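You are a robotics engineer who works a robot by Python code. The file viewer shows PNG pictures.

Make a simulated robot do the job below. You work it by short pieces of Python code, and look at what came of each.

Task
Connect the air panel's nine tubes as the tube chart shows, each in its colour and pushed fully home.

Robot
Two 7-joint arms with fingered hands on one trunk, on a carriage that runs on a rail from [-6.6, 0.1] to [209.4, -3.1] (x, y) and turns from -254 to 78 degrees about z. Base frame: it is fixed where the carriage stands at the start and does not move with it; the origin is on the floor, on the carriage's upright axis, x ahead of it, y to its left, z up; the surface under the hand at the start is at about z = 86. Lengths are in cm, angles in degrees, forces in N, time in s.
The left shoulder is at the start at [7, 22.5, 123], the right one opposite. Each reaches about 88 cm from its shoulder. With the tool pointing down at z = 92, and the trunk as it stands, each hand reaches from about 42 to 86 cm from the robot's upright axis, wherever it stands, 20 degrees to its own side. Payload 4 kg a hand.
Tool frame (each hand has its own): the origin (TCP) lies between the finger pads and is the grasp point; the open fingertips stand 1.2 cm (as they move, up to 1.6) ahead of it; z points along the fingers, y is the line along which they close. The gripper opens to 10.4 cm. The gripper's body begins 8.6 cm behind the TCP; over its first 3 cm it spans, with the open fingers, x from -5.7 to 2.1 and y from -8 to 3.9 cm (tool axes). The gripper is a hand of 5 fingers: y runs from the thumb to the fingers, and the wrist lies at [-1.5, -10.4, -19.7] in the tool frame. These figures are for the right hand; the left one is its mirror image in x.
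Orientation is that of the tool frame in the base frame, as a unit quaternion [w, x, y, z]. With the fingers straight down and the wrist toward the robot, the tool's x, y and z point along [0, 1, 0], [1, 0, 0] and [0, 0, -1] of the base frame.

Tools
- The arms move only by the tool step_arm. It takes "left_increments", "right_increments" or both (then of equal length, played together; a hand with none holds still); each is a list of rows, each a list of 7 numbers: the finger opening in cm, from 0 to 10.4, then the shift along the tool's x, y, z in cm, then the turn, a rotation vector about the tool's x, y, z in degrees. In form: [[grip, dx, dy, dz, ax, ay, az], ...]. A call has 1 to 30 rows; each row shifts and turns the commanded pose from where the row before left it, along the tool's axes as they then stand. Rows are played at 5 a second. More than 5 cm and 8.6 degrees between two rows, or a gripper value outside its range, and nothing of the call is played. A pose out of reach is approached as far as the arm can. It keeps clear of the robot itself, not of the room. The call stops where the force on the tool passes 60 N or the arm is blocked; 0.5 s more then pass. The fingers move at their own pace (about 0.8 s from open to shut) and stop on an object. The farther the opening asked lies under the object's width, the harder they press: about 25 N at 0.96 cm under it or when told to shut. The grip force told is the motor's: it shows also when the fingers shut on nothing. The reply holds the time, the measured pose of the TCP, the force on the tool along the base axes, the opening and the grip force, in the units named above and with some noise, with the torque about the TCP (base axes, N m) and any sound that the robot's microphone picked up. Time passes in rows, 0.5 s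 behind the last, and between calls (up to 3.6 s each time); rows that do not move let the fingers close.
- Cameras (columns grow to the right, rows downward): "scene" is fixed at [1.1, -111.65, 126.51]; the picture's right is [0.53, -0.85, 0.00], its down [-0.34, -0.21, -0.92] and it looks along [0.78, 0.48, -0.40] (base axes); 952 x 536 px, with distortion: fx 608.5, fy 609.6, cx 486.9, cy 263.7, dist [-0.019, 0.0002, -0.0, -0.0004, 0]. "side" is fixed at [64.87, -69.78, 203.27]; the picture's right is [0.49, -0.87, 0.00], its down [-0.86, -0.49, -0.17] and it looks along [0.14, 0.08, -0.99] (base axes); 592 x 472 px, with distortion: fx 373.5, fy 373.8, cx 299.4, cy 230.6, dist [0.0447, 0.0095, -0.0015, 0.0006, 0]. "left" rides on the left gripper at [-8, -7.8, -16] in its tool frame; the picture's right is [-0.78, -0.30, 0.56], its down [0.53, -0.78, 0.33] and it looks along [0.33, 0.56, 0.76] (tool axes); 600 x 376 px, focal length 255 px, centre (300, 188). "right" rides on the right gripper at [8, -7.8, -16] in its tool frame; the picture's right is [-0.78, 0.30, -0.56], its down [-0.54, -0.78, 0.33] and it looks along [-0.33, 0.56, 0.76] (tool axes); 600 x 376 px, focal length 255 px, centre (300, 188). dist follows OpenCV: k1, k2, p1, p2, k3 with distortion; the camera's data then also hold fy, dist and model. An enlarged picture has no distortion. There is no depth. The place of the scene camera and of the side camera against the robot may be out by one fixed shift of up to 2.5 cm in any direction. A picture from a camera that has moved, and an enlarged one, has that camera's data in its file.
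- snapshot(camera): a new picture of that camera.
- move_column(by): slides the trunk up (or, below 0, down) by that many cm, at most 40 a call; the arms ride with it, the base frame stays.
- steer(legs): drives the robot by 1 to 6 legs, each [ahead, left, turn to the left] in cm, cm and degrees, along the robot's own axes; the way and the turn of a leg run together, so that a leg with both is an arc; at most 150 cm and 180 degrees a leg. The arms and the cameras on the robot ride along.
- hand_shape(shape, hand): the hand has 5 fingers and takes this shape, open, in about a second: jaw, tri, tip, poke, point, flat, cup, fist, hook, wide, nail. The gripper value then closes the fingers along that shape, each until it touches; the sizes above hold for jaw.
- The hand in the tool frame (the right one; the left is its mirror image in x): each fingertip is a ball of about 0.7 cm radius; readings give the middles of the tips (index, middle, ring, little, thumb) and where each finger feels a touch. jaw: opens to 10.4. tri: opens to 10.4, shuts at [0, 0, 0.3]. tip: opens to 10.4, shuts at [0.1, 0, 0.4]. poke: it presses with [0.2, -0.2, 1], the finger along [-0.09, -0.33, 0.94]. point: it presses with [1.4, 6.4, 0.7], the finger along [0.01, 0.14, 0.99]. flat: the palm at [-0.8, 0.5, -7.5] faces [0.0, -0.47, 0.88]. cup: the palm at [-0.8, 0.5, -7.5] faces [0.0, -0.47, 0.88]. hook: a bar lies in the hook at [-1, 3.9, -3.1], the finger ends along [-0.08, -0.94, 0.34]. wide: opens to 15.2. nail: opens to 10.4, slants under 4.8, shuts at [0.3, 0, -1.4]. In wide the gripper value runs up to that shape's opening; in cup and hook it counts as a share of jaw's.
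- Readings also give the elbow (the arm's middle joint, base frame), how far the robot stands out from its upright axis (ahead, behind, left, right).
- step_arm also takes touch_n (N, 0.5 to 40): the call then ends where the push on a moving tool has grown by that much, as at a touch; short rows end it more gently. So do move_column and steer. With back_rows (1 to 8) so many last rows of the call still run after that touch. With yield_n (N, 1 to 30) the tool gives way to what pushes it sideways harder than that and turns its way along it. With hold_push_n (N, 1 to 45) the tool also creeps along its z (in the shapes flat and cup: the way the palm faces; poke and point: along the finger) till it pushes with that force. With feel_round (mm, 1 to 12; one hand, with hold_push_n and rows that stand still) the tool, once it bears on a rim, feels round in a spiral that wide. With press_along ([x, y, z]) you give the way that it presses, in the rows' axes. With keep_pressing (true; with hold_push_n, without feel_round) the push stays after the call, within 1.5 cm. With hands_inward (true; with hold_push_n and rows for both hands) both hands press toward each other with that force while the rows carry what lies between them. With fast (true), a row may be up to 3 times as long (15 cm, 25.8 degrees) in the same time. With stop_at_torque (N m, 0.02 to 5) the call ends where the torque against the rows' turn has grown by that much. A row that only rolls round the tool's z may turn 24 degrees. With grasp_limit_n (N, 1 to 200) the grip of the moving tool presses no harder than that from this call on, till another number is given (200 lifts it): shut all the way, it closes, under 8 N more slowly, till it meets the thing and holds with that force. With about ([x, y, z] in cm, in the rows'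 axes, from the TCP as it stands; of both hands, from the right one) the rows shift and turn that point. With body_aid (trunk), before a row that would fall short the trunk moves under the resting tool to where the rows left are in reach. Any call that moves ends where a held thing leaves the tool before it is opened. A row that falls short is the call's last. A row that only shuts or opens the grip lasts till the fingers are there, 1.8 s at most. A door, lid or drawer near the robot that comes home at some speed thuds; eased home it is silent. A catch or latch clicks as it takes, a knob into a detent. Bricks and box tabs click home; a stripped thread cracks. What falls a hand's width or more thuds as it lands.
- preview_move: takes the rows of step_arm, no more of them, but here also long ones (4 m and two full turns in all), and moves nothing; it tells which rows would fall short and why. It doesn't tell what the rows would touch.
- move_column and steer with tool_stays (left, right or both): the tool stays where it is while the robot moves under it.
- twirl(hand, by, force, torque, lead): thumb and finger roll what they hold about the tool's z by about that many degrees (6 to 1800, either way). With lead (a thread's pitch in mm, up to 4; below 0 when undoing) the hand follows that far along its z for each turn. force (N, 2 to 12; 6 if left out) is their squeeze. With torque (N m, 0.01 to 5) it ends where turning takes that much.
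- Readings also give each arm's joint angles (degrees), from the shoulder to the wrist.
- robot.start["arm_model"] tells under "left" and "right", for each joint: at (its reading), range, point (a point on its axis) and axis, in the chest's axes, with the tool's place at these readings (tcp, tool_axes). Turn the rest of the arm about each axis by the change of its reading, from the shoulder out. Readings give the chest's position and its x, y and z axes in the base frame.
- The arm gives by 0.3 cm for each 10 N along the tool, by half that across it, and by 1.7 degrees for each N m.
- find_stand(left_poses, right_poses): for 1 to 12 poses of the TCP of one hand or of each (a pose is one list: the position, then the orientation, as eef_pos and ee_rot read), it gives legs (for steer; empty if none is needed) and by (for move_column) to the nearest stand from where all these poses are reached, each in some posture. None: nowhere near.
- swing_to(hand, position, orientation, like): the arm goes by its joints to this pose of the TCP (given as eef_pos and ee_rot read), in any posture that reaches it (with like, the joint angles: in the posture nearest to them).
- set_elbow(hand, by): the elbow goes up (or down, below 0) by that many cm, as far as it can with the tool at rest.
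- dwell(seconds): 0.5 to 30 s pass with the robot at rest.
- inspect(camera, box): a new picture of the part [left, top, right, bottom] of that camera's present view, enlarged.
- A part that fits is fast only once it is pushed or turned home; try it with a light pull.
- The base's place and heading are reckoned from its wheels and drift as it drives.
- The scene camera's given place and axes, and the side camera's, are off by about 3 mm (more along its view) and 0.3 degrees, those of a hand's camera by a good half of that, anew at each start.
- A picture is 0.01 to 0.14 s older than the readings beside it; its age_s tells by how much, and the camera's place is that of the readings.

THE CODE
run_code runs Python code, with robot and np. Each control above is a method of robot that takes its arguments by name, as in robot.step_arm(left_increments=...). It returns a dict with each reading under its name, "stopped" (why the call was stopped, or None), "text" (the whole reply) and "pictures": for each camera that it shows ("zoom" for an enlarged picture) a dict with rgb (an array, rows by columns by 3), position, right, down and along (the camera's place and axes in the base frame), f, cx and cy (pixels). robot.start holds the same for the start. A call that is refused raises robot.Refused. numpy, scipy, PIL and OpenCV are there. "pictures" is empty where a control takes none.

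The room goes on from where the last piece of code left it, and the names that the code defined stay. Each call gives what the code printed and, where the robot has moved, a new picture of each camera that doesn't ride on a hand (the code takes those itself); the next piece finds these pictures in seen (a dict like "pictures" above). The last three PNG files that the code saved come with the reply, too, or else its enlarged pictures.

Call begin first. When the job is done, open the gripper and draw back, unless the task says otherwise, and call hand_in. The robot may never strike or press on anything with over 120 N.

Request:
begin()

```text
The code runs in /workdir/runs/start0.
time: 0.0
left_eef_pos: [57.19, -4.86, 108.16]
left_ee_rot: [0.0, 0.707, 0.707, 0.0]
left_ft_force: [0.4, -0.8, 0.2]
left_wrist_torque: [0.0, 0.02, 0.0]
left_grip_width: 10.38
left_gripper_force: 0.0
left_shape: jaw
left_fingertips: [[-0.62, 5.79, 0.33], [1.1, 5.91, 0.46], [2.78, 6.03, -0.04], [4.31, 5.7, -1.94], [0.02, -5.91, 0.27]]
left_joint angles: [92.1, 12.4, -84.3, 94.6, 56.0, -90.2, 80.4]
left_elbow: [40.71, 27.94, 124.42]
right_eef_pos: [34.54, -51.97, 116.46]
right_ee_rot: [0.0, 0.707, 0.707, 0.0]
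right_ft_force: [-0.5, -0.6, 0.6]
right_wrist_torque: [0.01, 0.02, 0.03]
right_grip_width: 10.33
right_gripper_force: 0.0
right_shape: jaw
right_fingertips: [[0.59, 5.79, 0.25], [-1.08, 5.95, 0.37], [-2.79, 5.89, -0.02], [-4.29, 5.79, -1.89], [0.03, -5.93, 0.15]]
right_joint angles: [-16.5, 65.7, 66.1, 117.3, 81.7, -105.2, 5.0]
right_elbow: [4.35, -54.22, 110.97]
trunk travel left (down, up): [-72.5, 21.5]
robot x, y, heading: [-0.01, 0.14, 0.1]
stands out: [231.5, 28.8, 33.7, 60.6]
chest position: [-0.01, -0.04, 123.05]
chest axes: [[1.0, 0.0, 0.0], [0.0, 1.0, 0.0], [0.0, 0.0, 1.0]]
at 0 s; pictures: scene, side
```

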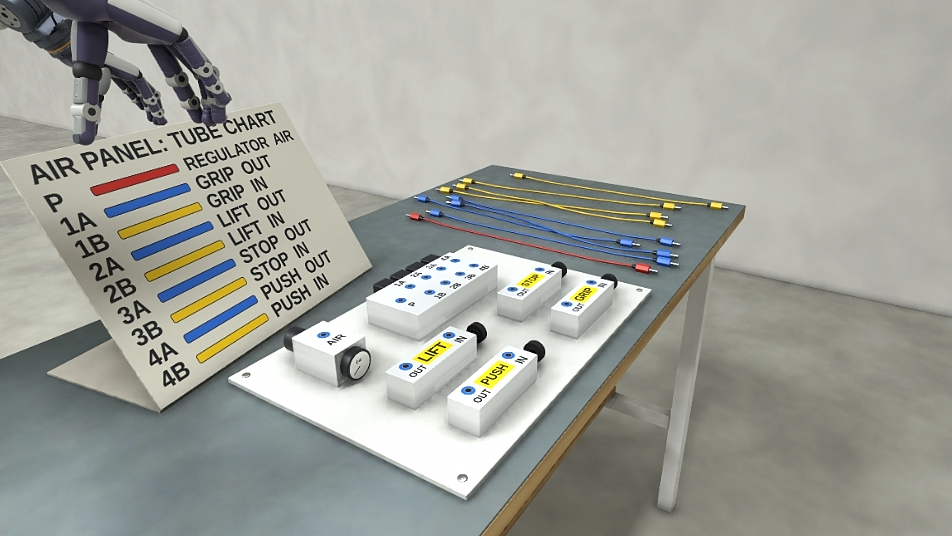

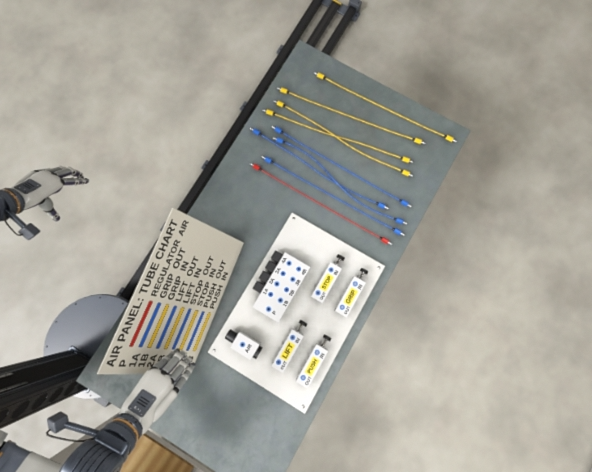

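```python
import json
print(robot.start.keys())
print(robot.start['arm_model'])
for k,v in robot.start['pictures'].items():
    print(k,{a:b for a,b in v.items() if a!='rgb'})
from PIL import Image
def save(im,name):
    Image.fromarray(im).save(name)
r=robot.inspect(camera='scene',box=[0,90,400,420]); save(r['pictures']['zoom']['rgb'],'a.png')
r=robot.inspect(camera='scene',box=[330,220,660,450]); save(r['pictures']['zoom']['rgb'],'b.png')
r=robot.inspect(camera='scene',box=[390,150,750,290]); save(r['pictures']['zoom']['rgb'],'c.png')
print({a:b for a,b in r['pictures']['zoom'].items() if a!='rgb'}, r['pictures']['zoom']['rgb'].shape)
```

```text
dict_keys(['stopped', 'text', 'time', 'left_eef_pos', 'left_ee_rot', 'left_ft_force', 'left_wrist_torque', 'left_grip_width', 'left_gripper_force', 'left_shape', 'left_fingertips', 'left_joint angles', 'left_elbow', 'right_eef_pos', 'right_ee_rot', 'right_ft_force', 'right_wrist_torque', 'right_grip_width', 'right_gripper_force', 'right_shape', 'right_fingertips', 'right_joint angles', 'right_elbow', 'trunk travel left (down, up)', 'robot x, y, heading', 'stands out', 'chest position', 'chest axes', 'pictures', 'arm_model'])
{'left': {'at': [92.11, 12.43, -84.32, 94.57, 55.97, -90.22, 80.39], 'range': [[-66.0, 170.0], [-23.0, 147.0], [-147.0, 147.0], [2.0, 144.0], [-164.0, 164.0], [-115.0, 115.0], [-172.0, 172.0]], 'point': [[7.0, 15.5, 0.0], [7.0, 22.5, 0.0], [16.95, 24.69, 0.37], [40.6, 27.87, 1.44], [43.93, 18.05, 2.58], [46.8, -3.4, 4.84], [50.11, -3.4, 0.45]], 'axis': [[0.0, -1.0, 0.0], [-0.0368, 0.0, 0.9993], [-0.9759, -0.2153, -0.0359], [0.0579, -0.0967, -0.9936], [-0.132, 0.9858, -0.1036], [-0.7877, -0.1678, -0.5928], [-0.6013, -0.0004, 0.799]], 'slides': [False, False, False, False, False, False, False], 'tcp': [57.23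, -4.89, -14.89], 'tool_axes': [[-0.0008, 1.0, -0.0001], [1.0, 0.0008, -0.0006], [-0.0006, -0.0001, -1.0]]}, 'right': {'at': [-16.52, 65.73, 66.12, 117.27, 81.74, -105.25, 4.95], 'range': [[-66.0, 170.0], [-23.0, 147.0], [-147.0, 147.0], [2.0, 144.0], [-164.0, 164.0], [-115.0, 115.0], [-172.0, 172.0]], 'point': [[7.0, -15.5, 0.0], [7.0, -22.5, 0.0], [5.8, -31.8, -4.02], [4.27, -54.25, -12.03], [10.88, -55.36, -4.03], [24.13, -53.54, 13.13], [27.44, -53.54, 8.74]], 'axis': [[0.0, -1.0, 0.0], [-0.9588, 0.0, 0.2842], [-0.1168, -0.9116, -0.3941], [-0.7718, -0.1664, 0.6137], [0.6091, 0.0835, 0.7887], [0.0697, -0.9962, 0.0517], [0.602, 0.0007, -0.7985]], 'slides': [False, False, False, False, False, False, False], 'tcp': [34.58, -52.03, -6.59], 'tool_axes': [[-0.0008, 1.0, 0.0002], [1.0, 0.0008, 0.0003], [0.0003, 0.0002, -1.0]]}}
scene {'position': array([   1.1 , -111.65,  126.51]), 'right': array([ 0.5258, -0.8506,  0.    ]), 'down': array([-0.3371, -0.2084, -0.9181]), 'along': array([ 0.781 ,  0.4828, -0.3963]), 'f': 608.5, 'cx': 486.9, 'cy': 263.7, 'fy': 609.6, 'dist': array([-0.019 ,  0.0002, -0.    , -0.0004,  0.    ]), 'model': 'radial', 'age_s': 0.026}
right {'position': array([ 26.95, -44.02, 132.34]), 'right': array([ 0.2961, -0.7756,  0.5574]), 'down': array([-0.7755, -0.5359, -0.3336]), 'along': array([ 0.5575, -0.3335, -0.7603]), 'f': 254.7, 'cx': 300.0, 'cy': 188.0, 'age_s': 0.037}
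left {'position': array([ 49.4 , -12.98, 124.16]), 'right': array([-0.2969, -0.7765, -0.5558]), 'down': array([-0.7771,  0.5347, -0.332 ]), 'along': array([ 0.555 ,  0.3333, -0.7622]), 'f': 254.7, 'cx': 300.0, 'cy': 188.0, 'age_s': 0.015}
side {'position': array([ 64.87, -69.78, 203.27]), 'right': array([ 0.4924, -0.8704,  0.    ]), 'down': array([-0.8582, -0.4856, -0.1662]), 'along': array([ 0.1447,  0.0819, -0.9861]), 'f': 373.5, 'cx': 299.4, 'cy': 230.6, 'fy': 373.8, 'dist': array([ 0.0447,  0.0095, -0.0015,  0.0006,  0.    ]), 'model': 'radial', 'age_s': 0.032}
{'position': array([   1.1 , -111.65,  126.51]), 'right': array([ 0.5258, -0.8506,  0.    ]), 'down': array([-0.3371, -0.2084, -0.9181]), 'along': array([ 0.781 ,  0.4828, -0.3963]), 'f': 1603.2, 'cx': 255.4, 'cy': 383.7, 'age_s': 0.026} (537, 952, 3)
at 0 s; pictures: a.png, b.png, c.png
```

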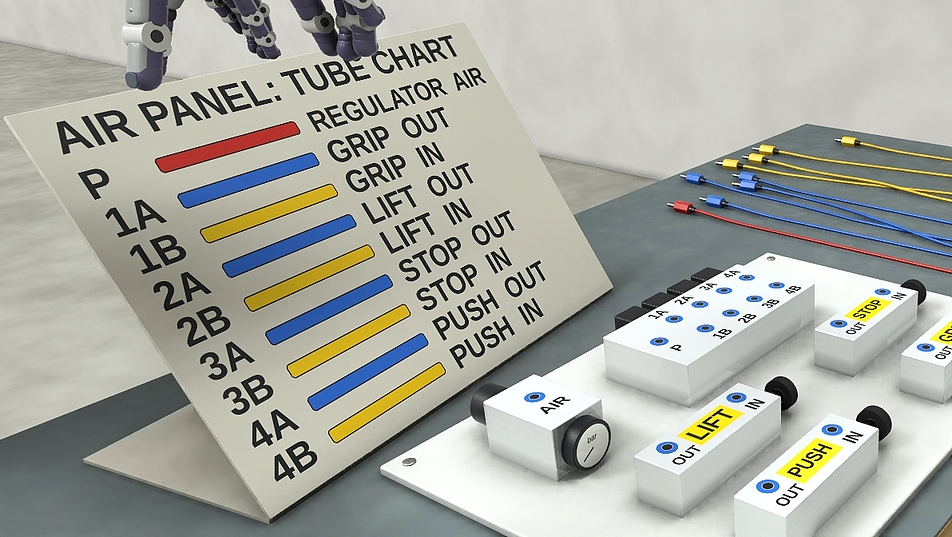

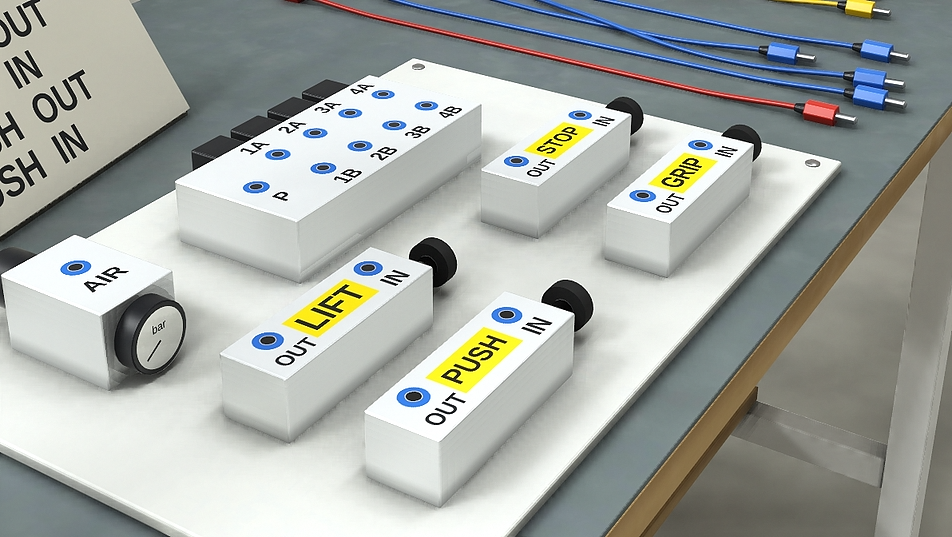

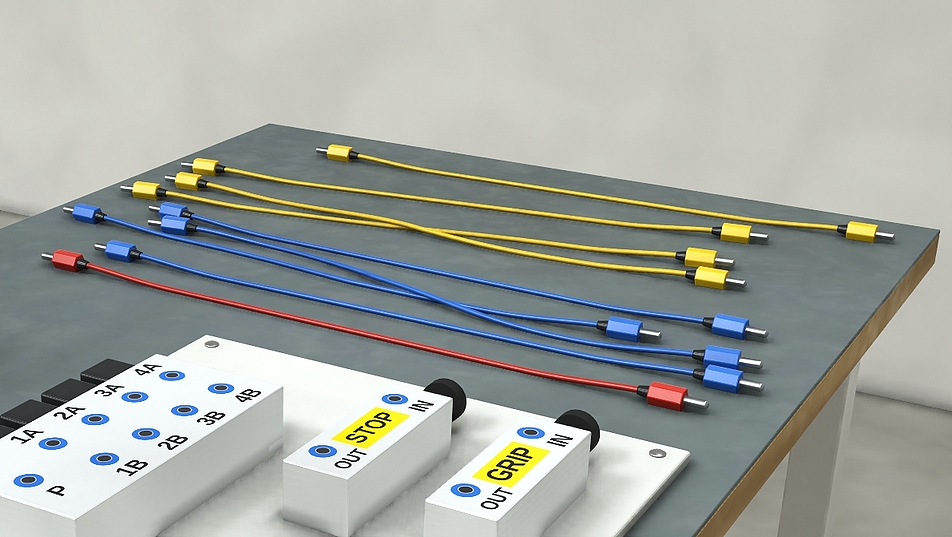

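```python
Z={}
def zoom(cam,box,name):
    r=robot.inspect(camera=cam,box=list(map(float,box))); p=r['pictures']['zoom']; save(p['rgb'],name+'.png'); Z[name]=p; return p
zoom('side',[200,205,390,420],'a'); zoom('side',[240,55,470,255],'b'); zoom('scene',[600,220,700,280],'c')
for k in 'abc': print({a:b for a,b in Z[k].items() if a!='rgb'},Z[k]['rgb'].shape)
```

```text
{'position': array([ 64.87, -69.78, 203.27]), 'right': array([ 0.4924, -0.8704,  0.    ]), 'down': array([-0.8582, -0.4856, -0.1662]), 'along': array([ 0.1447,  0.0819, -0.9861]), 'f': 835.1, 'cx': 305.7, 'cy': 57.0, 'age_s': 0.032} (476, 592, 3)
{'position': array([ 64.87, -69.78, 203.27]), 'right': array([ 0.4924, -0.8704,  0.    ]), 'down': array([-0.8582, -0.4856, -0.1662]), 'along': array([ 0.1447,  0.0819, -0.9861]), 'f': 900.1, 'cx': 164.0, 'cy': 417.3, 'age_s': 0.032} (476, 592, 3)
{'position': array([   1.1 , -111.65,  126.51]), 'right': array([ 0.5258, -0.8506,  0.    ]), 'down': array([-0.3371, -0.2084, -0.9181]), 'along': array([ 0.781 ,  0.4828, -0.3963]), 'f': 5441.7, 'cx': -985.7, 'cy': 390.7, 'age_s': 0.026} (537, 952, 3)
at 0 s; pictures: a.png, b.png, c.png
```

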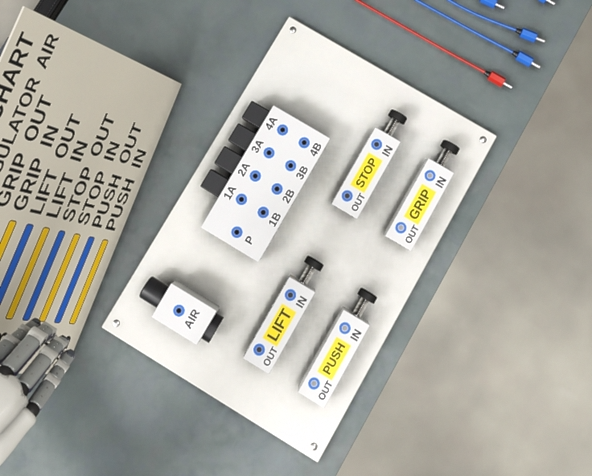

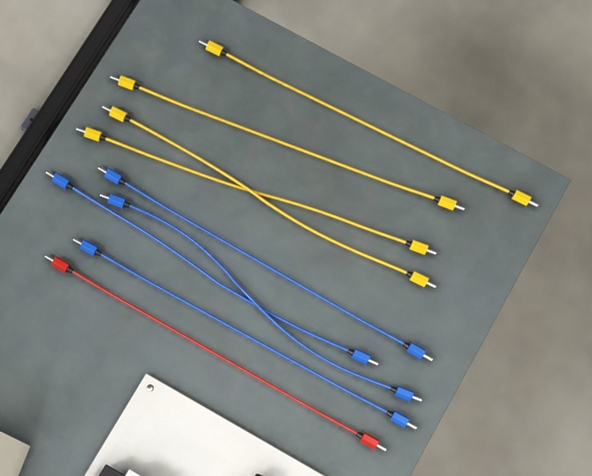

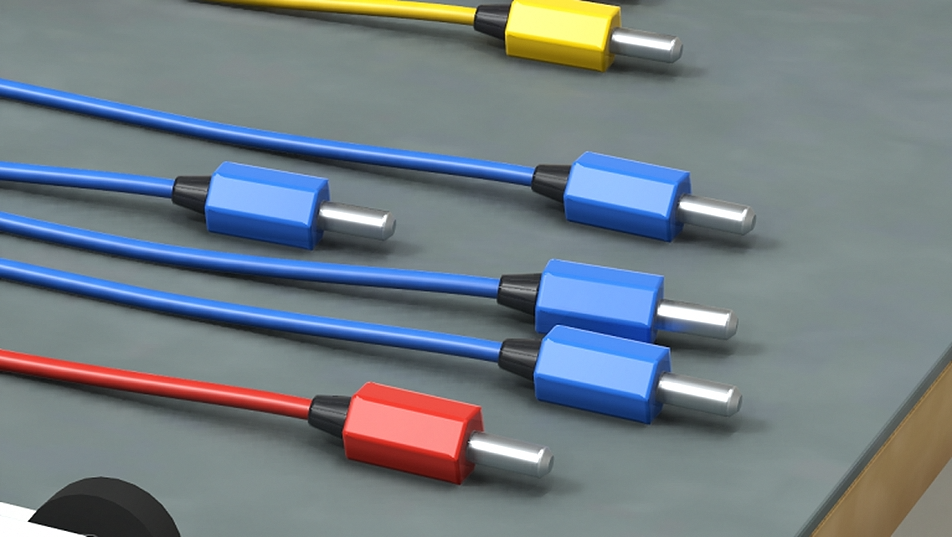

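```python
import cv2
from scipy.spatial.transform import Rotation as Rot
np.set_printoptions(precision=2,suppress=True,linewidth=150)
def ray(p,u,v):
    fy=p.get('fy',p['f'])
    x=(u-p['cx'])/p['f']; y=(v-p['cy'])/fy
    if 'dist' in p and p['dist'] is not None:
        K=np.array([[p['f'],0,p['cx']],[0,fy,p['cy']],[0,0,1]])
        x,y=cv2.undistortPoints(np.array([[[u,v]]],float),K,np.array(p['dist'],float))[0,0]
    d=np.array(p['along'])+x*np.array(p['right'])+y*np.array(p['down'])
    return np.array(p['position'],float),d/np.linalg.norm(d)
def onz(p,u,v,z):
    o,d=ray(p,u,v); return o+d*(z-o[2])/d[2]
def proj(p,X):
    X=np.atleast_2d(np.array(X,float))-np.array(p['position'])
    c=np.stack([X@p['right'],X@p['down'],X@p['along']],1)
    fy=p.get('fy',p['f'])
    K=np.array([[p['f'],0,p['cx']],[0,fy,p['cy']],[0,0,1]])
    dist=np.array(p['dist'],float) if 'dist' in p else np.zeros(5)
    return cv2.projectPoints(c,np.zeros(3),np.zeros(3),K,dist)[0][:,0]
def tri(obs):
    A=np.zeros((3,3));b=np.zeros(3);R=[]
    for p,u,v in obs:
        o,d=ray(p,u,v);M=np.eye(3)-np.outer(d,d);A+=M;b+=M@o;R.append((o,M))
    X=np.linalg.solve(A,b)
    return X,[float(np.linalg.norm(M@(X-o))) for o,M in R]
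top=Z['a']; topb=Z['b']
sb=zoom('scene',[330,220,660,450],'sb'); sc=zoom('scene',[390,150,750,290],'sc')
pt={'P':((236.5,232),(256,187)),'1A':((241.5,199),(277,155)),'2A':((255,176),(314,133)),'3A':((269,153),(349,113)),'4A':((282.5,129.5),(383,94)),
'1B':((263,212.5),(323,168)),'2B':((277,189),(359,146)),'3B':((290.5,165.5),(393,125)),'4B':((304,142.5),(426,105)),
'AIR':((178.5,310.5),(75,268)),'LO':((259,349.5),(267,341)),'LI':((290,295),(368,268)),'PO':((314,383.5),(413,397)),'PI':((345,328),(506,315)),
'SO':((347,196),(516,161)),'SI':((376,144.5),(580,115)),'GO':((401,228),(642,195)),'GI':((430,175.5),(700,145))}
port0={}
for k,(a,b) in pt.items():
    X,e=tri([(top,*a),(sb,*b)]);port0[k]=X;print(k,X,np.round(e,2))
pl={'r0':((60,264),(68,260)),'r1':((370,440),(667,396)),'b0':((88,247),(121,251)),'b1':((401,420),(724,379)),'b2':((406,394),(723,359)),'b3':((362,356),(625,329)),'b4':((416,351),(730,326)),
'b5':((61,180),(86,213)),'b6':((116,201),(176,225)),'b7':((113,176),(175,211)),'y0':((92,134),(146,190)),'y1':((118,114),(189,181)),'y2':((127,83),(205,167)),'y3':((214,48),(339,153)),'y4':((420,279),(711,278)),'y5':((419,247),(700,258)),'y6':((448,203),(736,233)),'y7':((522,198),(860,232))}
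for k,(a,b) in pl.items():
    X,e=tri([(topb,*a),(sc,*b)]);print(k,X,np.round(e,2))
S=robot.start['pictures']
for n,a,b in [('tabFR',(470,128),(745,205)),('tabFL',(301,41),(492,165)),('plate1',(306,414),(466,496)),('plate2',(382,264),(651,289)),('plate3',(210,351),(229,378)),('chart_br',(244,241),(373,266)),('chart_tr',(174,208),(280,102)),('chart_tl',(97,375),(0,162))]:
    print(n,tri([(S['side'],*a),(S['scene'],*b)]))
```

```text
P [ 56.46 -63.99  90.09] [0.01 0.01]
1A [ 60.49 -62.36  90.06] [0.03 0.03]
2A [ 64.02 -62.43  90.14] [0.01 0.01]
3A [ 67.6  -62.52  90.16] [0.03 0.03]
4A [ 71.27 -62.57  90.16] [0.02 0.02]
1B [ 60.4  -65.79  90.11] [0.01 0.01]
2B [ 63.98 -65.85  90.12] [0.01 0.01]
3B [ 67.59 -65.88  90.13] [0.01 0.01]
4B [ 71.18 -65.97  90.18] [0.02 0.02]
AIR [ 44.07 -62.45  90.42] [0.03 0.03]
LO [ 44.89 -74.06  89.59] [0.02 0.02]
LI [ 52.89 -74.22  89.66] [0.03 0.03]
PO [ 44.76 -82.39  89.59] [0.01 0.01]
PI [ 52.78 -82.52  89.62] [0. 0.]
SO [ 67.82 -74.51  89.73] [0.04 0.04]
SI [ 75.8  -74.64  89.75] [0.09 0.09]
GO [ 67.68 -82.81  89.75] [0.03 0.03]
GI [ 75.72 -82.94  89.71] [0.06 0.06]
r0 [ 93.52 -37.41  86.16] [0.06 0.06]
r1 [ 92.82 -85.19  85.98] [0.07 0.07]
b0 [ 97.51 -39.51  86.12] [0.09 0.09]
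b1 [ 97.17 -87.49  86.08] [0.05 0.05]
b2 [100.61 -86.45  86.03] [0. 0.]
b3 [102.35 -79.03  86.05] [0.06 0.06]
b4 [106.51 -85.04  86.11] [0.11 0.11]
b5 [103.95 -31.3   86.18] [0.02 0.02]
b6 [105.1  -39.55  86.2 ] [0.1 0.1]
b7 [108.04 -37.41  86.27] [0.13 0.13]
y0 [111.97 -31.7   86.24] [0.08 0.08]
y1 [116.34 -33.34  86.23] [0.06 0.06]
y2 [121.   -32.05  86.22] [0.01 0.01]
y3 [131.75 -40.15  86.22] [0.07 0.07]
y4 [115.71 -80.94  86.09] [0.06 0.06]
y5 [119.71 -78.8   86.13] [0.09 0.09]
y6 [127.31 -79.39  86.16] [0.08 0.08]
y7 [132.97 -87.91  86.14] [0.05 0.05]
tabFR (array([140.04, -92.51,  85.2 ]), [0.3194056534807062, 0.3194056534807243])
tabFL (array([139.77, -27.78,  85.68]), [0.19451396773445612, 0.19451396773445395])
plate1 (array([ 35.71, -88.27,  85.85]), [0.17970980387104765, 0.17970980387105193])
plate2 (array([ 85.82, -88.31,  85.81]), [0.5601331676373351, 0.5601331676373297])
plate3 (array([ 36.61, -54.44,  85.82]), [0.37981217701727105, 0.3798121770172568])
chart_br (array([ 70.52, -46.35,  85.78]), [0.032331397016101174, 0.0323313970161021])
chart_tr (array([ 67.73, -32.04, 111.85]), [0.14513303173709433, 0.14513303173711029])
chart_tl (array([ 26.19, -38.32, 111.82]), [0.05500514687919447, 0.05500514687919473])
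at 0 s; pictures: sb.png, sc.png
```

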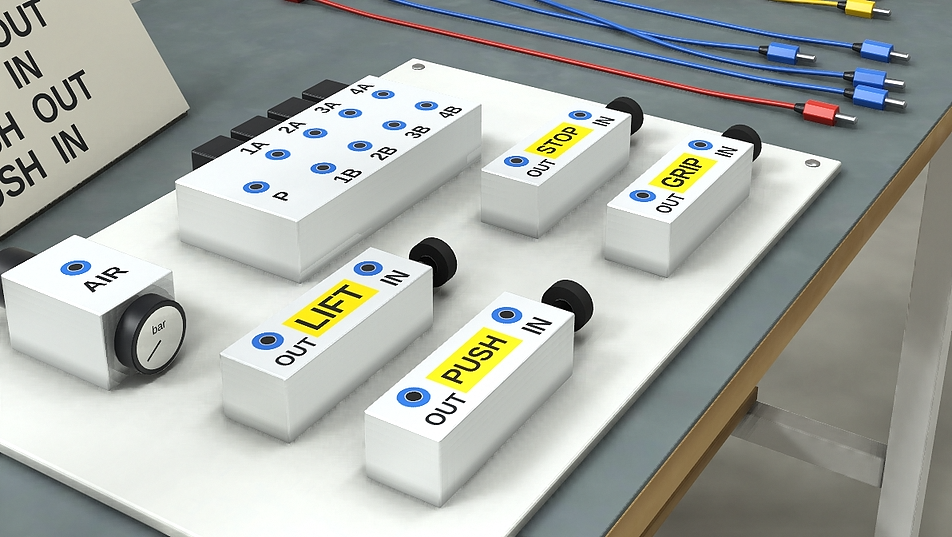

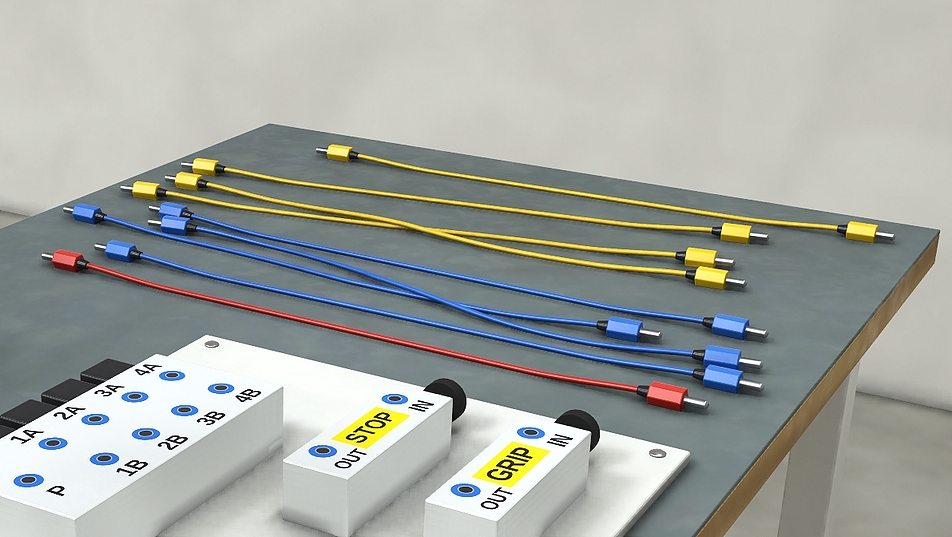

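```python
import datetime
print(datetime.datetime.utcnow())
for sh in ['tri','tip']:
    r=robot.hand_shape(shape=sh,hand='right')
    print(sh,r['right_fingertips'],r['right_grip_width'])
    for g in [4,1.6]:
        r=robot.step_arm(right_increments=[[g,0,0,0,0,0,0]]*3)
        print(g,r['right_fingertips'],r['right_grip_width'])
    a=robot.snapshot(camera='right')['pictures']['right']['rgb']
    b=robot.inspect(camera='scene',box=[0,0,300,170])['pictures']['zoom']['rgb']
    c=robot.inspect(camera='side',box=[90,330,230,460])['pictures']['zoom']['rgb']
    W=Image.new('RGB',(1552,860)); W.paste(Image.fromarray(b),(0,0)); W.paste(Image.fromarray(a),(952,0)); W.paste(Image.fromarray(c),(952,380)); W.save(sh+'.png')
print(r['text']); print(r.keys(), r['pictures'].keys())
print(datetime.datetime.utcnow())
```

```text
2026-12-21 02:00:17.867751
tri [[0.79, 5.81, 0.31], [-0.9, 5.83, 0.34], [-2.59, -0.69, -5.1], [-3.6, -0.88, -5.51], [0.03, -5.93, 0.15]] 10.23
4 [[0.85, 2.74, 0.41], [-0.92, 2.73, 0.24], [-2.55, -0.71, -5.5], [-3.65, -0.81, -6.23], [0.08, -2.69, 0.28]] 4.02
1.6 [[0.88, 1.47, 0.39], [-0.88, 1.45, 0.26], [-2.44, -0.77, -5.57], [-3.65, -0.81, -6.23], [-0.09, -1.52, 0.28]] 1.5
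tip [[0.13, 5.68, 0.37], [-0.91, -0.39, -4.45], [-2.48, -0.7, -5.48], [-3.65, -0.81, -6.23], [0.06, -5.81, 0.22]] 9.74
4 [[-0.06, 2.73, 0.36], [-0.87, -0.43, -4.71], [-2.48, -0.7, -5.48], [-3.66, -0.81, -6.13], [0.03, -2.77, 0.33]] 3.87
1.6 [[0.03, 1.46, 0.35], [-0.87, -0.43, -4.71], [-2.47, -0.64, -5.68], [-3.46, -0.77, -6.17], [-0.02, -1.43, 0.33]] 1.45
time: 8.6
left_eef_pos: [57.19, -4.86, 108.16]
left_ee_rot: [0.0, 0.707, 0.707, 0.0]
left_ft_force: [0.1, -0.1, -0.8]
left_mean force: [0.18, 0.16, -0.13]
left_wrist_torque: [0.01, 0.04, 0.02]
left_grip_width: 10.38
left_gripper_force: 0.0
left_shape: jaw
left_fingertips: [[-0.62, 5.79, 0.33], [1.1, 5.91, 0.46], [2.78, 6.03, -0.04], [4.31, 5.7, -1.94], [0.02, -5.91, 0.27]]
left_joint angles: [92.1, 12.4, -84.3, 94.6, 56.0, -90.2, 80.4]
left_elbow: [40.71, 27.94, 124.42]
right_eef_pos: [34.53, -51.97, 116.46]
right_ee_rot: [0.0, 0.707, 0.707, 0.0]
right_ft_force: [0.2, -0.3, 0.4]
right_mean force: [0.12, -0.06, -0.22]
right_wrist_torque: [-0.01, -0.02, 0.0]
right_grip_width: 1.45
right_gripper_force: 0.0
right_shape: tip
right_fingertips: [[0.03, 1.46, 0.35], [-0.87, -0.43, -4.71], [-2.47, -0.64, -5.68], [-3.46, -0.77, -6.17], [-0.02, -1.43, 0.33]]
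right_joint angles: [-16.5, 65.7, 66.1, 117.3, 81.7, -105.2, 5.0]
right_elbow: [4.35, -54.22, 110.97]
right joints allow a turn about the tool's z of: [60.0, -90.0]
trunk travel left (down, up): [-72.5, 21.5]
robot x, y, heading: [-0.01, 0.14, 0.1]
stands out: [231.5, 28.8, 33.7, 60.6]
chest position: [-0.01, -0.04, 123.05]
chest axes: [[1.0, 0.0, 0.0], [0.0, 1.0, 0.0], [0.0, 0.0, 1.0]]
dict_keys(['stopped', 'text', 'time', 'left_eef_pos', 'left_ee_rot', 'left_ft_force', 'left_mean force', 'left_wrist_torque', 'left_grip_width', 'left_gripper_force', 'left_shape', 'left_fingertips', 'left_joint angles', 'left_elbow', 'right_eef_pos', 'right_ee_rot', 'right_ft_force', 'right_mean force', 'right_wrist_torque', 'right_grip_width', 'right_gripper_force', 'right_shape', 'right_fingertips', 'right_joint angles', 'right_elbow', "right joints allow a turn about the tool's z of", 'trunk travel left (down, up)', 'robot x, y, heading', 'stands out', 'chest position', 'chest axes', 'pictures']) dict_keys([])
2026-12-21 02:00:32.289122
at 9 s; pictures: scene, side, tri.png, tip.png
```

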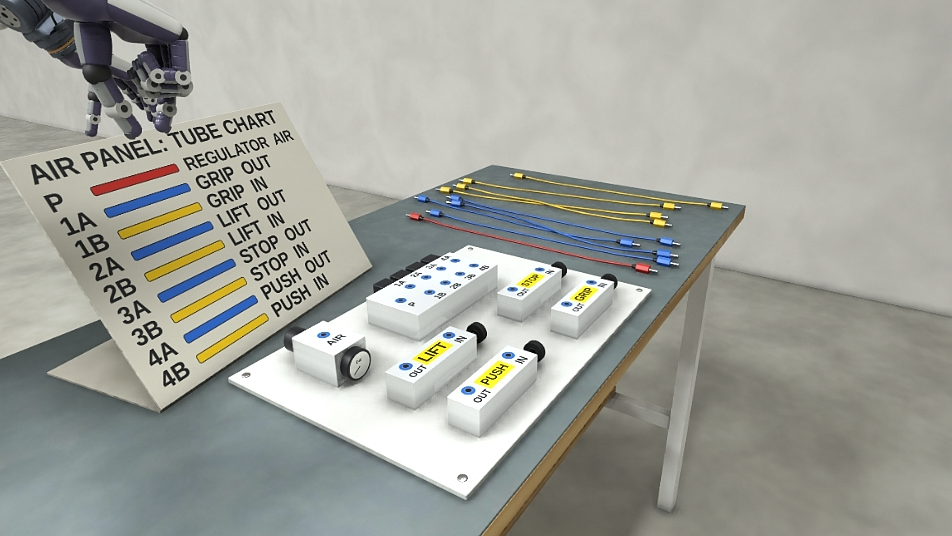

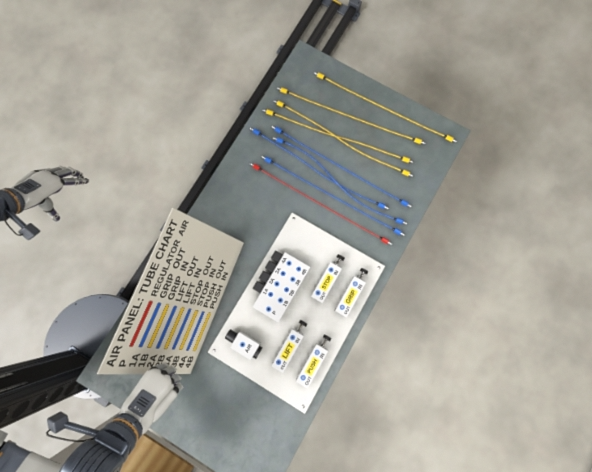

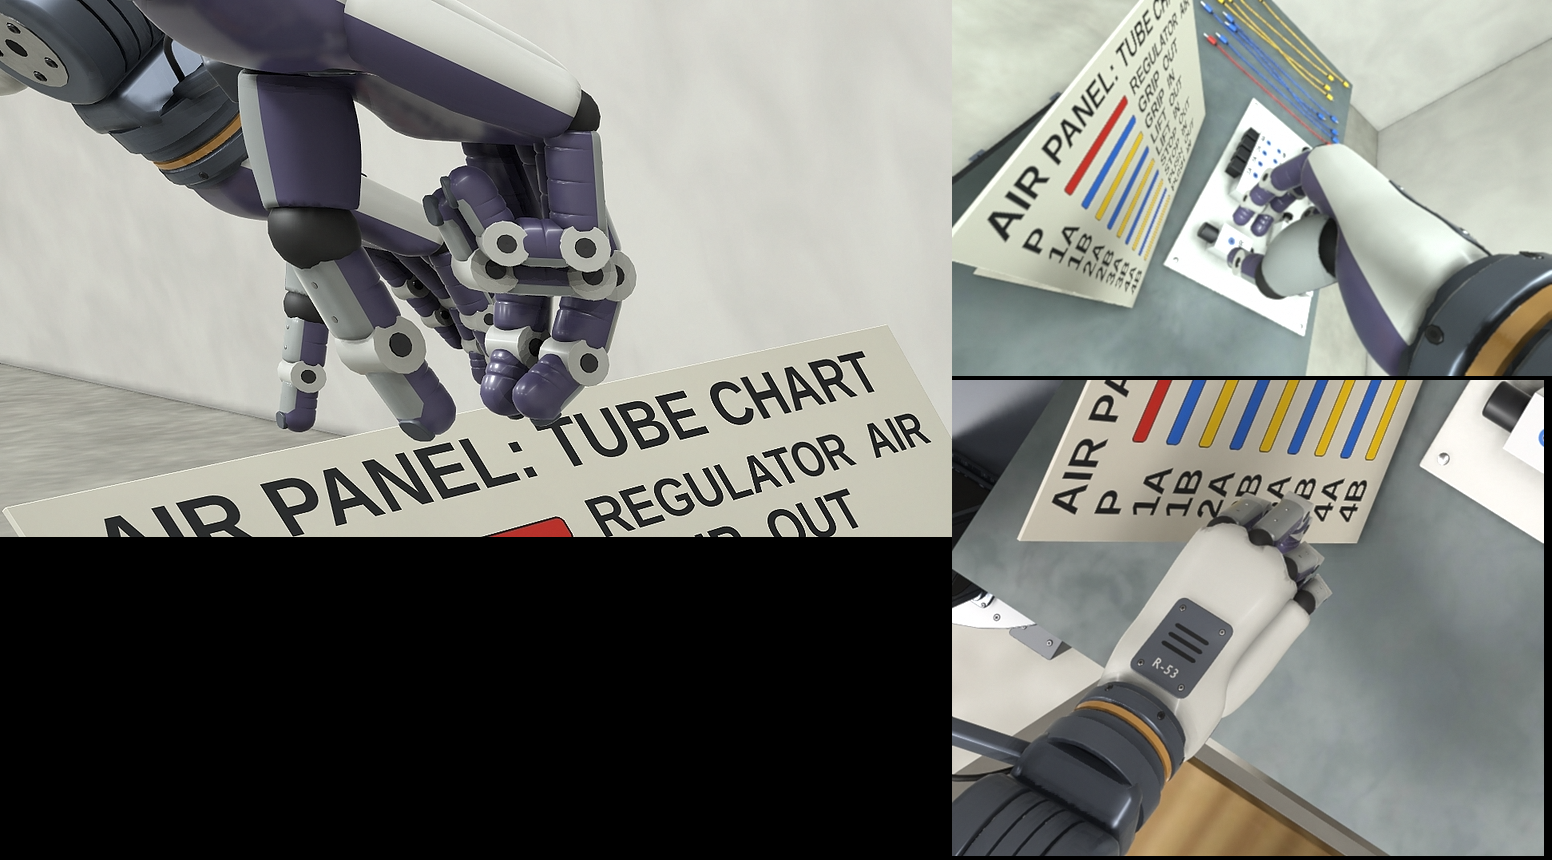

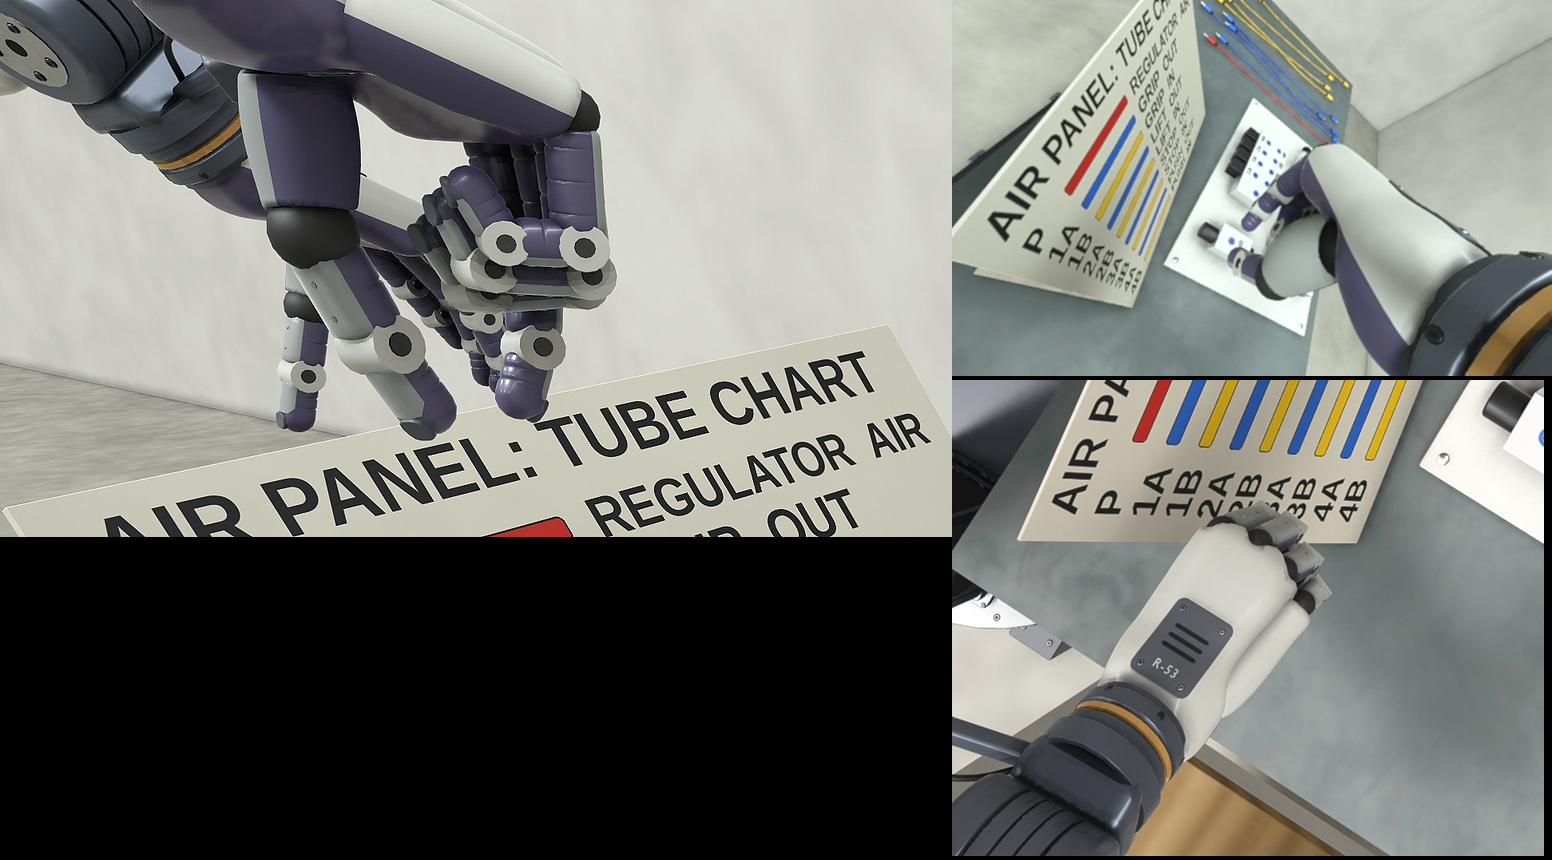

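```python
lib=r'''
import numpy as np, cv2
from PIL import Image, ImageDraw
from scipy.spatial.transform import Rotation as Rot
from scipy.optimize import least_squares
ST={'r':None}
def upd(r):
    if 'right_eef_pos' in r: ST['r']=r
    if r.get('stopped'): print('STOPPED:',r['stopped'])
    return r
def q2R(q): return Rot.from_quat([q[1],q[2],q[3],q[0]]).as_matrix()
def R2q(R):
    q=Rot.from_matrix(R).as_quat(); return [float(q[3]),float(q[0]),float(q[1]),float(q[2])]
def pose(h='right',r=None):
    r=r or ST['r']; return np.array(r[h+'_eef_pos'],float),q2R(r[h+'_ee_rot'])
def unit(v): v=np.array(v,float); return v/np.linalg.norm(v)
def Rz(a): return Rot.from_euler('z',a,degrees=True).as_matrix()
def rv(v): return Rot.from_rotvec(np.array(v,float),degrees=True).as_matrix()
def ang(Ra,Rb): return np.degrees(np.linalg.norm(Rot.from_matrix(Ra.T@Rb).as_rotvec()))
GR={'right':1.6,'left':10.4}
def interp(p0,R0,p1,R1,ds=3.0,da=7.0):
    w=Rot.from_matrix(R0.T@R1).as_rotvec(degrees=True)
    n=int(max(1,np.ceil(np.linalg.norm(p1-p0)/ds),np.ceil(np.linalg.norm(w)/da)))
    return [(p0+(p1-p0)*i/n,R0@rv(w*i/n)) for i in range(1,n+1)]
def torows(p,R,P,g):
    rows=[]
    for p1,R1 in P:
        rows.append([float(g)]+[float(x) for x in R.T@(p1-p)]+[float(x) for x in Rot.from_matrix(R.T@R1).as_rotvec(degrees=True)]); p,R=p1,R1
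    return rows
def path(W,h='right',g=None,ds=3.0,da=7.0):
    p,R=pose(h); P=[]; a,A=p,R
    for b,B in W:
        b=a if b is None else np.array(b,float); B=A if B is None else B
        P+=interp(a,A,b,B,ds,da); a,A=b,B
    return torows(p,R,P,GR[h] if g is None else g),P
def go(W,h='right',g=None,ds=3.0,da=7.0,**kw):
    if g is not None: GR[h]=g
    rows,P=path(W,h,g,ds,da)
    for i in range(0,len(rows),30):
        r=upd(robot.step_arm(**{h+'_increments':rows[i:i+30]},**kw))
        if r['stopped']: return r
    p,R=pose(h); e=np.linalg.norm(p-P[-1][0]); a=ang(R,P[-1][1])
    if e>0.3 or a>1.5: print('miss',round(e,2),round(a,1))
    return r
def mv(d,h='right',**kw):
    p,R=pose(h); return go([(p+np.array(d,float),R)],h,**kw)
def grip(g,h='right',n=2,**kw):
    GR[h]=g; return upd(robot.step_arm(**{h+'_increments':[[g,0,0,0,0,0,0]]*n},**kw))
def show(h='right',r=None):
    r=r or ST['r']; p,R=pose(h,r)
    print(h,'p',p,'z',R[:,2],'y',R[:,1],'F',r.get(h+'_mean force',r[h+'_ft_force']),'w',r[h+'_grip_width'],r[h+'_gripper_force'],'q',r[h+'_joint angles'],'el',r[h+'_elbow'],'base',r['robot x, y, heading'],r['chest position'][2])
def extra(r):
    ks=[k for k in r if k not in ('text','pictures')]
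    print('\n'.join(l for l in r['text'].split('\n') if not any(l.startswith(s) for s in ['left_','right_eef','right_ee_','right_ft','right_wrist','right_grip','right_shape','right_fingertips','right_joint','right_elbow','right_mean','trunk travel','robot x','stands out','chest','time','right joints','left joints'])))
AM=robot.start['arm_model']
def fk(q,h='right',full=False):
    m=AM[h]; R=np.eye(3); t=np.zeros(3); pts=[]
    for i in range(7):
        p=np.array(m['point'][i]); a=unit(m['axis'][i]); pts.append(R@p+t)
        Ri=rv(a*(q[i]-m['at'][i])); t=t+R@(p-Ri@p); R=R@Ri
    P=R@np.array(m['tcp'])+t; T=R@np.array(m['tool_axes']).T
    return (P,T,np.array(pts)) if full else (P,T)
def chest(r=None):
    r=r or ST['r']; return np.array(r['chest position'],float),np.array(r['chest axes'],float).T
def fkb(q,h='right',C=None):
    c,A=C or chest(); P,T,pts=fk(q,h,True); return c+A@P,A@T,c+pts@A.T
def ik(p,R,q0,h='right',C=None,w=0.003):
    rg=np.array(AM[h]['range']); q0=np.clip(np.array(q0,float),rg[:,0]+3.1,rg[:,1]-3.1)
    def f(q):
        P,T,_=fkb(q,h,C); return np.r_[P-p,0.3*Rot.from_matrix(T.T@R).as_rotvec(degrees=True),w*(q-q0)]
    s=least_squares(f,q0,bounds=(rg[:,0]+3,rg[:,1]-3),max_nfev=60)
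    return s.x,np.linalg.norm(s.fun[:6])
def snap(cam): return robot.snapshot(camera=cam)['pictures'][cam]
def zm(cam,box): return robot.inspect(camera=cam,box=[float(b) for b in box])['pictures']['zoom']
def mosaic(ims,name,cols=2):
    ims=[i['rgb'] if isinstance(i,dict) else i for i in ims]
    rows=[ims[i:i+cols] for i in range(0,len(ims),cols)]
    Wd=max(sum(i.shape[1] for i in r) for r in rows); H=sum(max(i.shape[0] for i in r) for r in rows)
    W=Image.new('RGB',(Wd,H)); y=0
    for r in rows:
        x=0
        for i in r: W.paste(Image.fromarray(np.ascontiguousarray(i)),(x,y)); x+=i.shape[1]
        y+=max(i.shape[0] for i in r)
    W.save(name+'.png')
'''
open('lib.py','w').write(lib); exec(lib)
upd(r)
for h in ['left','right']:
    print(fkb(r[h+'_joint angles'],h)[0], pose(h)[0])
upd(robot.move_column(by=18)); show(); show('left')
# candidate park posture for the left arm: mirror of a compact posture
for q in ([-16.5,65.7,-66.1,117.3,-81.7,-105.2,-5],[0,20,0,120,0,0,0],[-20,15,0,130,0,0,0],[0,10,0,10,0,0,0]):
    P,T,pts=fk(q,'left',True); print(q,P,T[:,2],pts[3],pts[5])
```

```text
[ 57.18  -4.98 108.16] [ 57.19  -4.86 108.16]
[ 34.59 -52.06 116.46] [ 34.53 -51.97 116.46]
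right p [ 34.64 -52.01 134.3 ] z [ 0.  0. -1.] y [1. 0. 0.] F [-0.1, 1.2, 0.7] w 1.49 0.2 q [-16.4, 65.8, 66.0, 117.2, 81.7, -105.3, 5.0] el [4.44, -54.48, 128.95] base [-0.01, 0.14, 0.1] 140.83
left p [ 57.28  -5.   125.94] z [ 0.  0. -1.] y [1. 0. 0.] F [0.7, 0.0, -0.3] w 10.38 0.0 q [92.1, 12.4, -84.3, 94.5, 55.9, -90.2, 80.3] el [40.64, 27.93, 142.35] base [-0.01, 0.14, 0.1] 140.83
[-16.5, 65.7, -66.1, 117.3, -81.7, -105.2, -5] [ 26.95  42.86 -32.38] [0.45 0.72 0.53] [  3.33  52.73 -15.25] [  9.28  29.93 -36.98]
[0, 20, 0, 120, 0, 0, 0] [ 58.56  25.12 -11.57] [ 0.99  0.04 -0.11] [  9.    34.13 -31.95] [ 37.71  29.24 -18.54]
[-20, 15, 0, 130, 0, 0, 0] [ 49.83  21.96 -19.6 ] [ 0.96 -0.01 -0.29] [ -2.35  31.3  -31.54] [ 28.18  26.36 -23.09]
[0, 10, 0, 10, 0, 0, 0] [ 12.94  36.34 -87.09] [-0.45  0.15 -0.88] [  9.    28.4  -33.48] [ 12.6   33.93 -64.86]
at 11 s; pictures: scene, side
```

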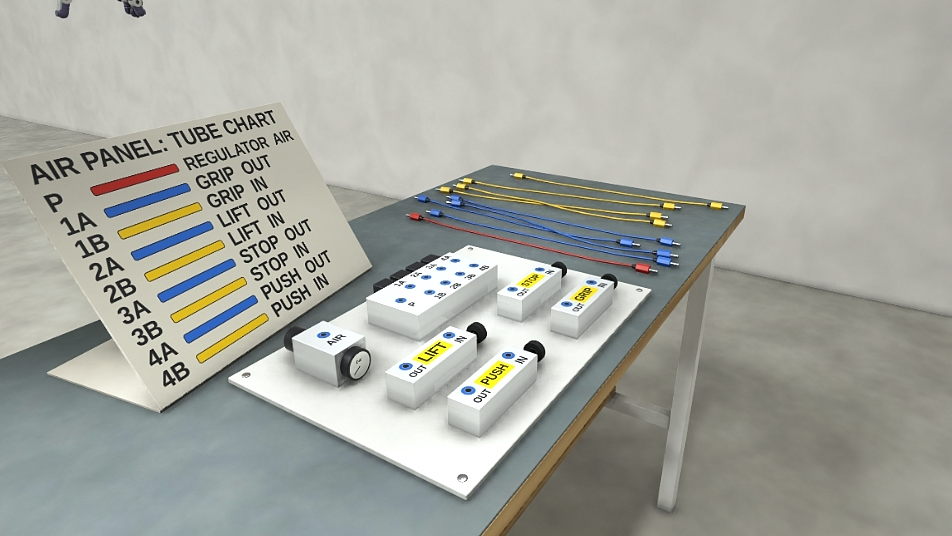

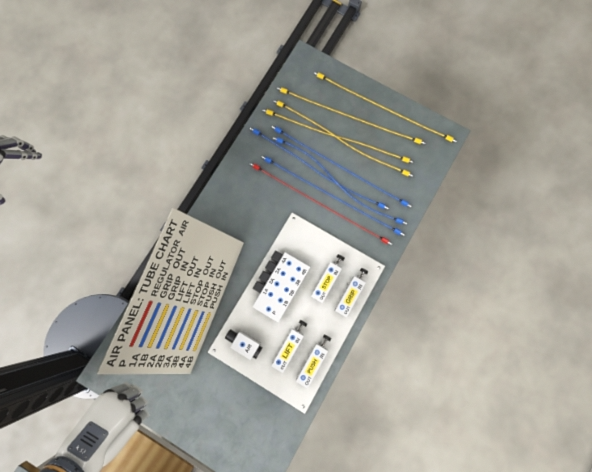

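```python
r=upd(robot.swing_to(hand='left',position=[28,55,140],orientation=[0,0.707,0.707,0]))
show('left')
D=np.array([0,0,-1.])
def hv(a): return np.array([np.cos(np.radians(a)),np.sin(np.radians(a)),0])
def Rtilt(az,phi):
    # right hand: tool z leans by |phi| from straight down toward azimuth az. phi>0: index side (+x) low ; phi<0: little-finger side low
    h=hv(az); f=np.radians(abs(phi)); z=np.sin(f)*h+np.cos(f)*D
    x=(-np.cos(f)*h+np.sin(f)*D)*(1 if phi>0 else -1)
    return np.stack([x,np.cross(z,x),z],1)
def bestik(p,R,C,n=8,h='right',seed=0):
    rng=np.random.default_rng(seed); rg=np.array(AM[h]['range']); out=[]
    for i in range(n):
        q0=rg[:,0]+(rg[:,1]-rg[:,0])*(0.2+0.6*rng.random(7))
        q,e=ik(np.array(p,float),R,q0,h,C)
        if e<0.1: out.append((float(np.min(np.minimum(q-rg[:,0],rg[:,1]-q))),q,fkb(q,h,C)[2][3]))
    return sorted(out,key=lambda t:-t[0])
for (x,hd,z) in [(85,-45,130),(100,-60,130),(70,-20,130)]:
    C=(np.array([x,-1.3,z]),Rz(hd)); print('stand',x,hd,z)
    for nm,p,R in [('pickB far',[93,-85,86.3],Rtilt(-90,-30)),('pickA far',[93,-85,86.3],Rtilt(-90,50)),('pickB near',[93,-37,86.3],Rtilt(90,-30)),('pickB +x',[100,-70,86.3],Rtilt(0,-30)),('pickA +x',[100,-70,86.3],Rtilt(0,50)),
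                   ('B AIR',[44,-62.5,92],Rtilt(180,60)),('B 4A',[71,-62.5,92],Rtilt(180,60)),('B GO',[68,-83,92],Rtilt(180,60)),('A 4A 180',[71,-62.5,92],Rtilt(180,-40)),('A 4A -90',[71,-62.5,92],Rtilt(-90,-40)),('A PO -90',[45,-82.5,92],Rtilt(-90,-40)),('A PO -135',[45,-82.5,92],Rtilt(-135,-40))]:
        o=bestik(p,R,C,5)
        print('  ',nm,(round(o[0][0]),np.round(o[0][1]),np.round(o[0][2])) if o else None)
```

```text
left p [ 27.95  55.04 140.03] z [-0. -0. -1.] y [ 1. -0. -0.] F [-0.7, 0.2, -0.5] w 10.36 0.1 q [78.1, 125.5, -50.3, 111.7, 113.3, -78.0, -6.6] el [-10.82, 51.31, 145.87] base [-0.01, 0.14, 0.1] 140.83
stand 85 -45 130
   pickB far (22, array([ 56.,   6.,  44.,  24., -82., -72., 137.]), array([ 91., -46., 112.]))
   pickA far (63, array([ 39.,  59., -65.,  65.,  20.,  -4.,  -5.]), array([ 63., -51., 116.]))
   pickB near (14, array([-14.,  54., -17., 115., -95.,  53., 158.]), array([ 53., -39., 110.]))
   pickB +x (52, array([  6.,  35.,  -8.,  92.,  17., -50.,  70.]), array([ 64., -39., 102.]))
   pickA +x None
   B AIR (19, array([ 36.,  -4., 101., 107., -11., -31., -96.]), array([ 88., -36., 102.]))
   B 4A (3, array([ 90., -15., 144., 107., -85.,  28., -59.]), array([103., -40., 128.]))
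   B GO (33, array([  70.,   59., -111.,   64.,   32.,  -82.,   58.]), array([ 67., -55., 123.]))
   A 4A 180 (19, array([ 84.,   5., 128.,  67.,  33.,  83.,   7.]), array([ 94., -49., 125.]))
   A 4A -90 (5, array([-19.,  31.,   7., 120., 159., 108., -35.]), array([ 56., -30., 102.]))
   A PO -90 (53, array([ -3.,  35.,  49.,  73., -14., -62., 105.]), array([ 59., -37., 103.]))
   A PO -135 (34, array([ 44.,  34.,  70.,  38., -83., -73., 138.]), array([ 73., -50., 111.]))
stand 100 -60 130
   pickB far (29, array([ 49.,   6.,  13.,  31., -53., -72., 129.]), array([ 94., -44., 110.]))
   pickA far (54, array([ 28.,  41., -22.,  56., -90.,  29.,  65.]), array([ 72., -41., 108.]))
   pickB near (32, array([-13.,  63., -21., 112., -80.,  58., 139.]), array([ 57., -32., 114.]))
   pickB +x (54, array([ 33.,  60., -60.,  90.,  27., -30.,  93.]), array([ 65., -42., 115.]))
   pickA +x None
   B AIR (28, array([  34.,    5.,   91.,   91.,   -6.,  -33., -101.]), array([ 89., -37., 102.]))
   B 4A (3, array([  -2.,   50.,  -19.,  106.,  161.,  100., -150.]), array([ 62., -32., 108.]))
   B GO (37, array([  70.,   52., -110.,   56.,   26.,  -69.,   51.]), array([ 72., -49., 122.]))
   A 4A 180 (22, array([ 81.,   3., 125.,  59.,  30.,  82.,   1.]), array([ 97., -49., 124.]))
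   A 4A -90 (16, array([  0.,  -7.,  39., 116., -37., -69.,  92.]), array([ 87., -19.,  96.]))
   A PO -90 (44, array([ 17.,  48.,  26.,  46.,  -6., -46., 102.]), array([ 66., -38., 109.]))
   A PO -135 None
stand 70 -20 130
   pickB far (15, array([  59.,   39.,  -77.,   17., -135.,   81.,  -20.]), array([ 84., -52., 116.]))
   pickA far (65, array([ -1.,  66., -21.,  69.,   1., -12.,  16.]), array([ 60., -54., 116.]))
   pickB near (13, array([  77.,   79., -134.,  116.,   59.,    3.,   39.]), array([ 64., -58., 127.]))
   pickB +x (51, array([ -7.,  56.,  -8.,  93.,  13., -49., 107.]), array([ 59., -51., 110.]))
   pickA +x (23, array([ 33.,  50., -17.,  25., -69.,  92.,   1.]), array([ 73., -54., 112.]))
   B AIR (25, array([ 39.,   2., 120., 114., -15., -29., -92.]), array([ 87., -35., 103.]))
   B 4A (3, array([ 90.,  -1., 144., 107., -64.,  27., -73.]), array([101., -37., 128.]))
   B GO (36, array([ 37.,  13.,  74.,  68., -90., -52.,  -3.]), array([ 84., -41., 104.]))
   A 4A 180 (16, array([  77.,   78., -121.,   71.,  -62.,   99.,   68.]), array([ 65., -59., 127.]))
   A 4A -90 (9, array([ 86.,  -7., 138., 121.,  26.,  -6., -33.]), array([102., -34., 126.]))
   A PO -90 (19, array([ -47.,  108.,  -56.,   84., -136.,   30.,   51.]), array([ 64., -58., 135.]))
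   A PO -135 (39, array([  46.,   90., -108.,   54.,  -94.,   74.,   11.]), array([ 58., -57., 128.]))
at 16 s; pictures: scene, side
```

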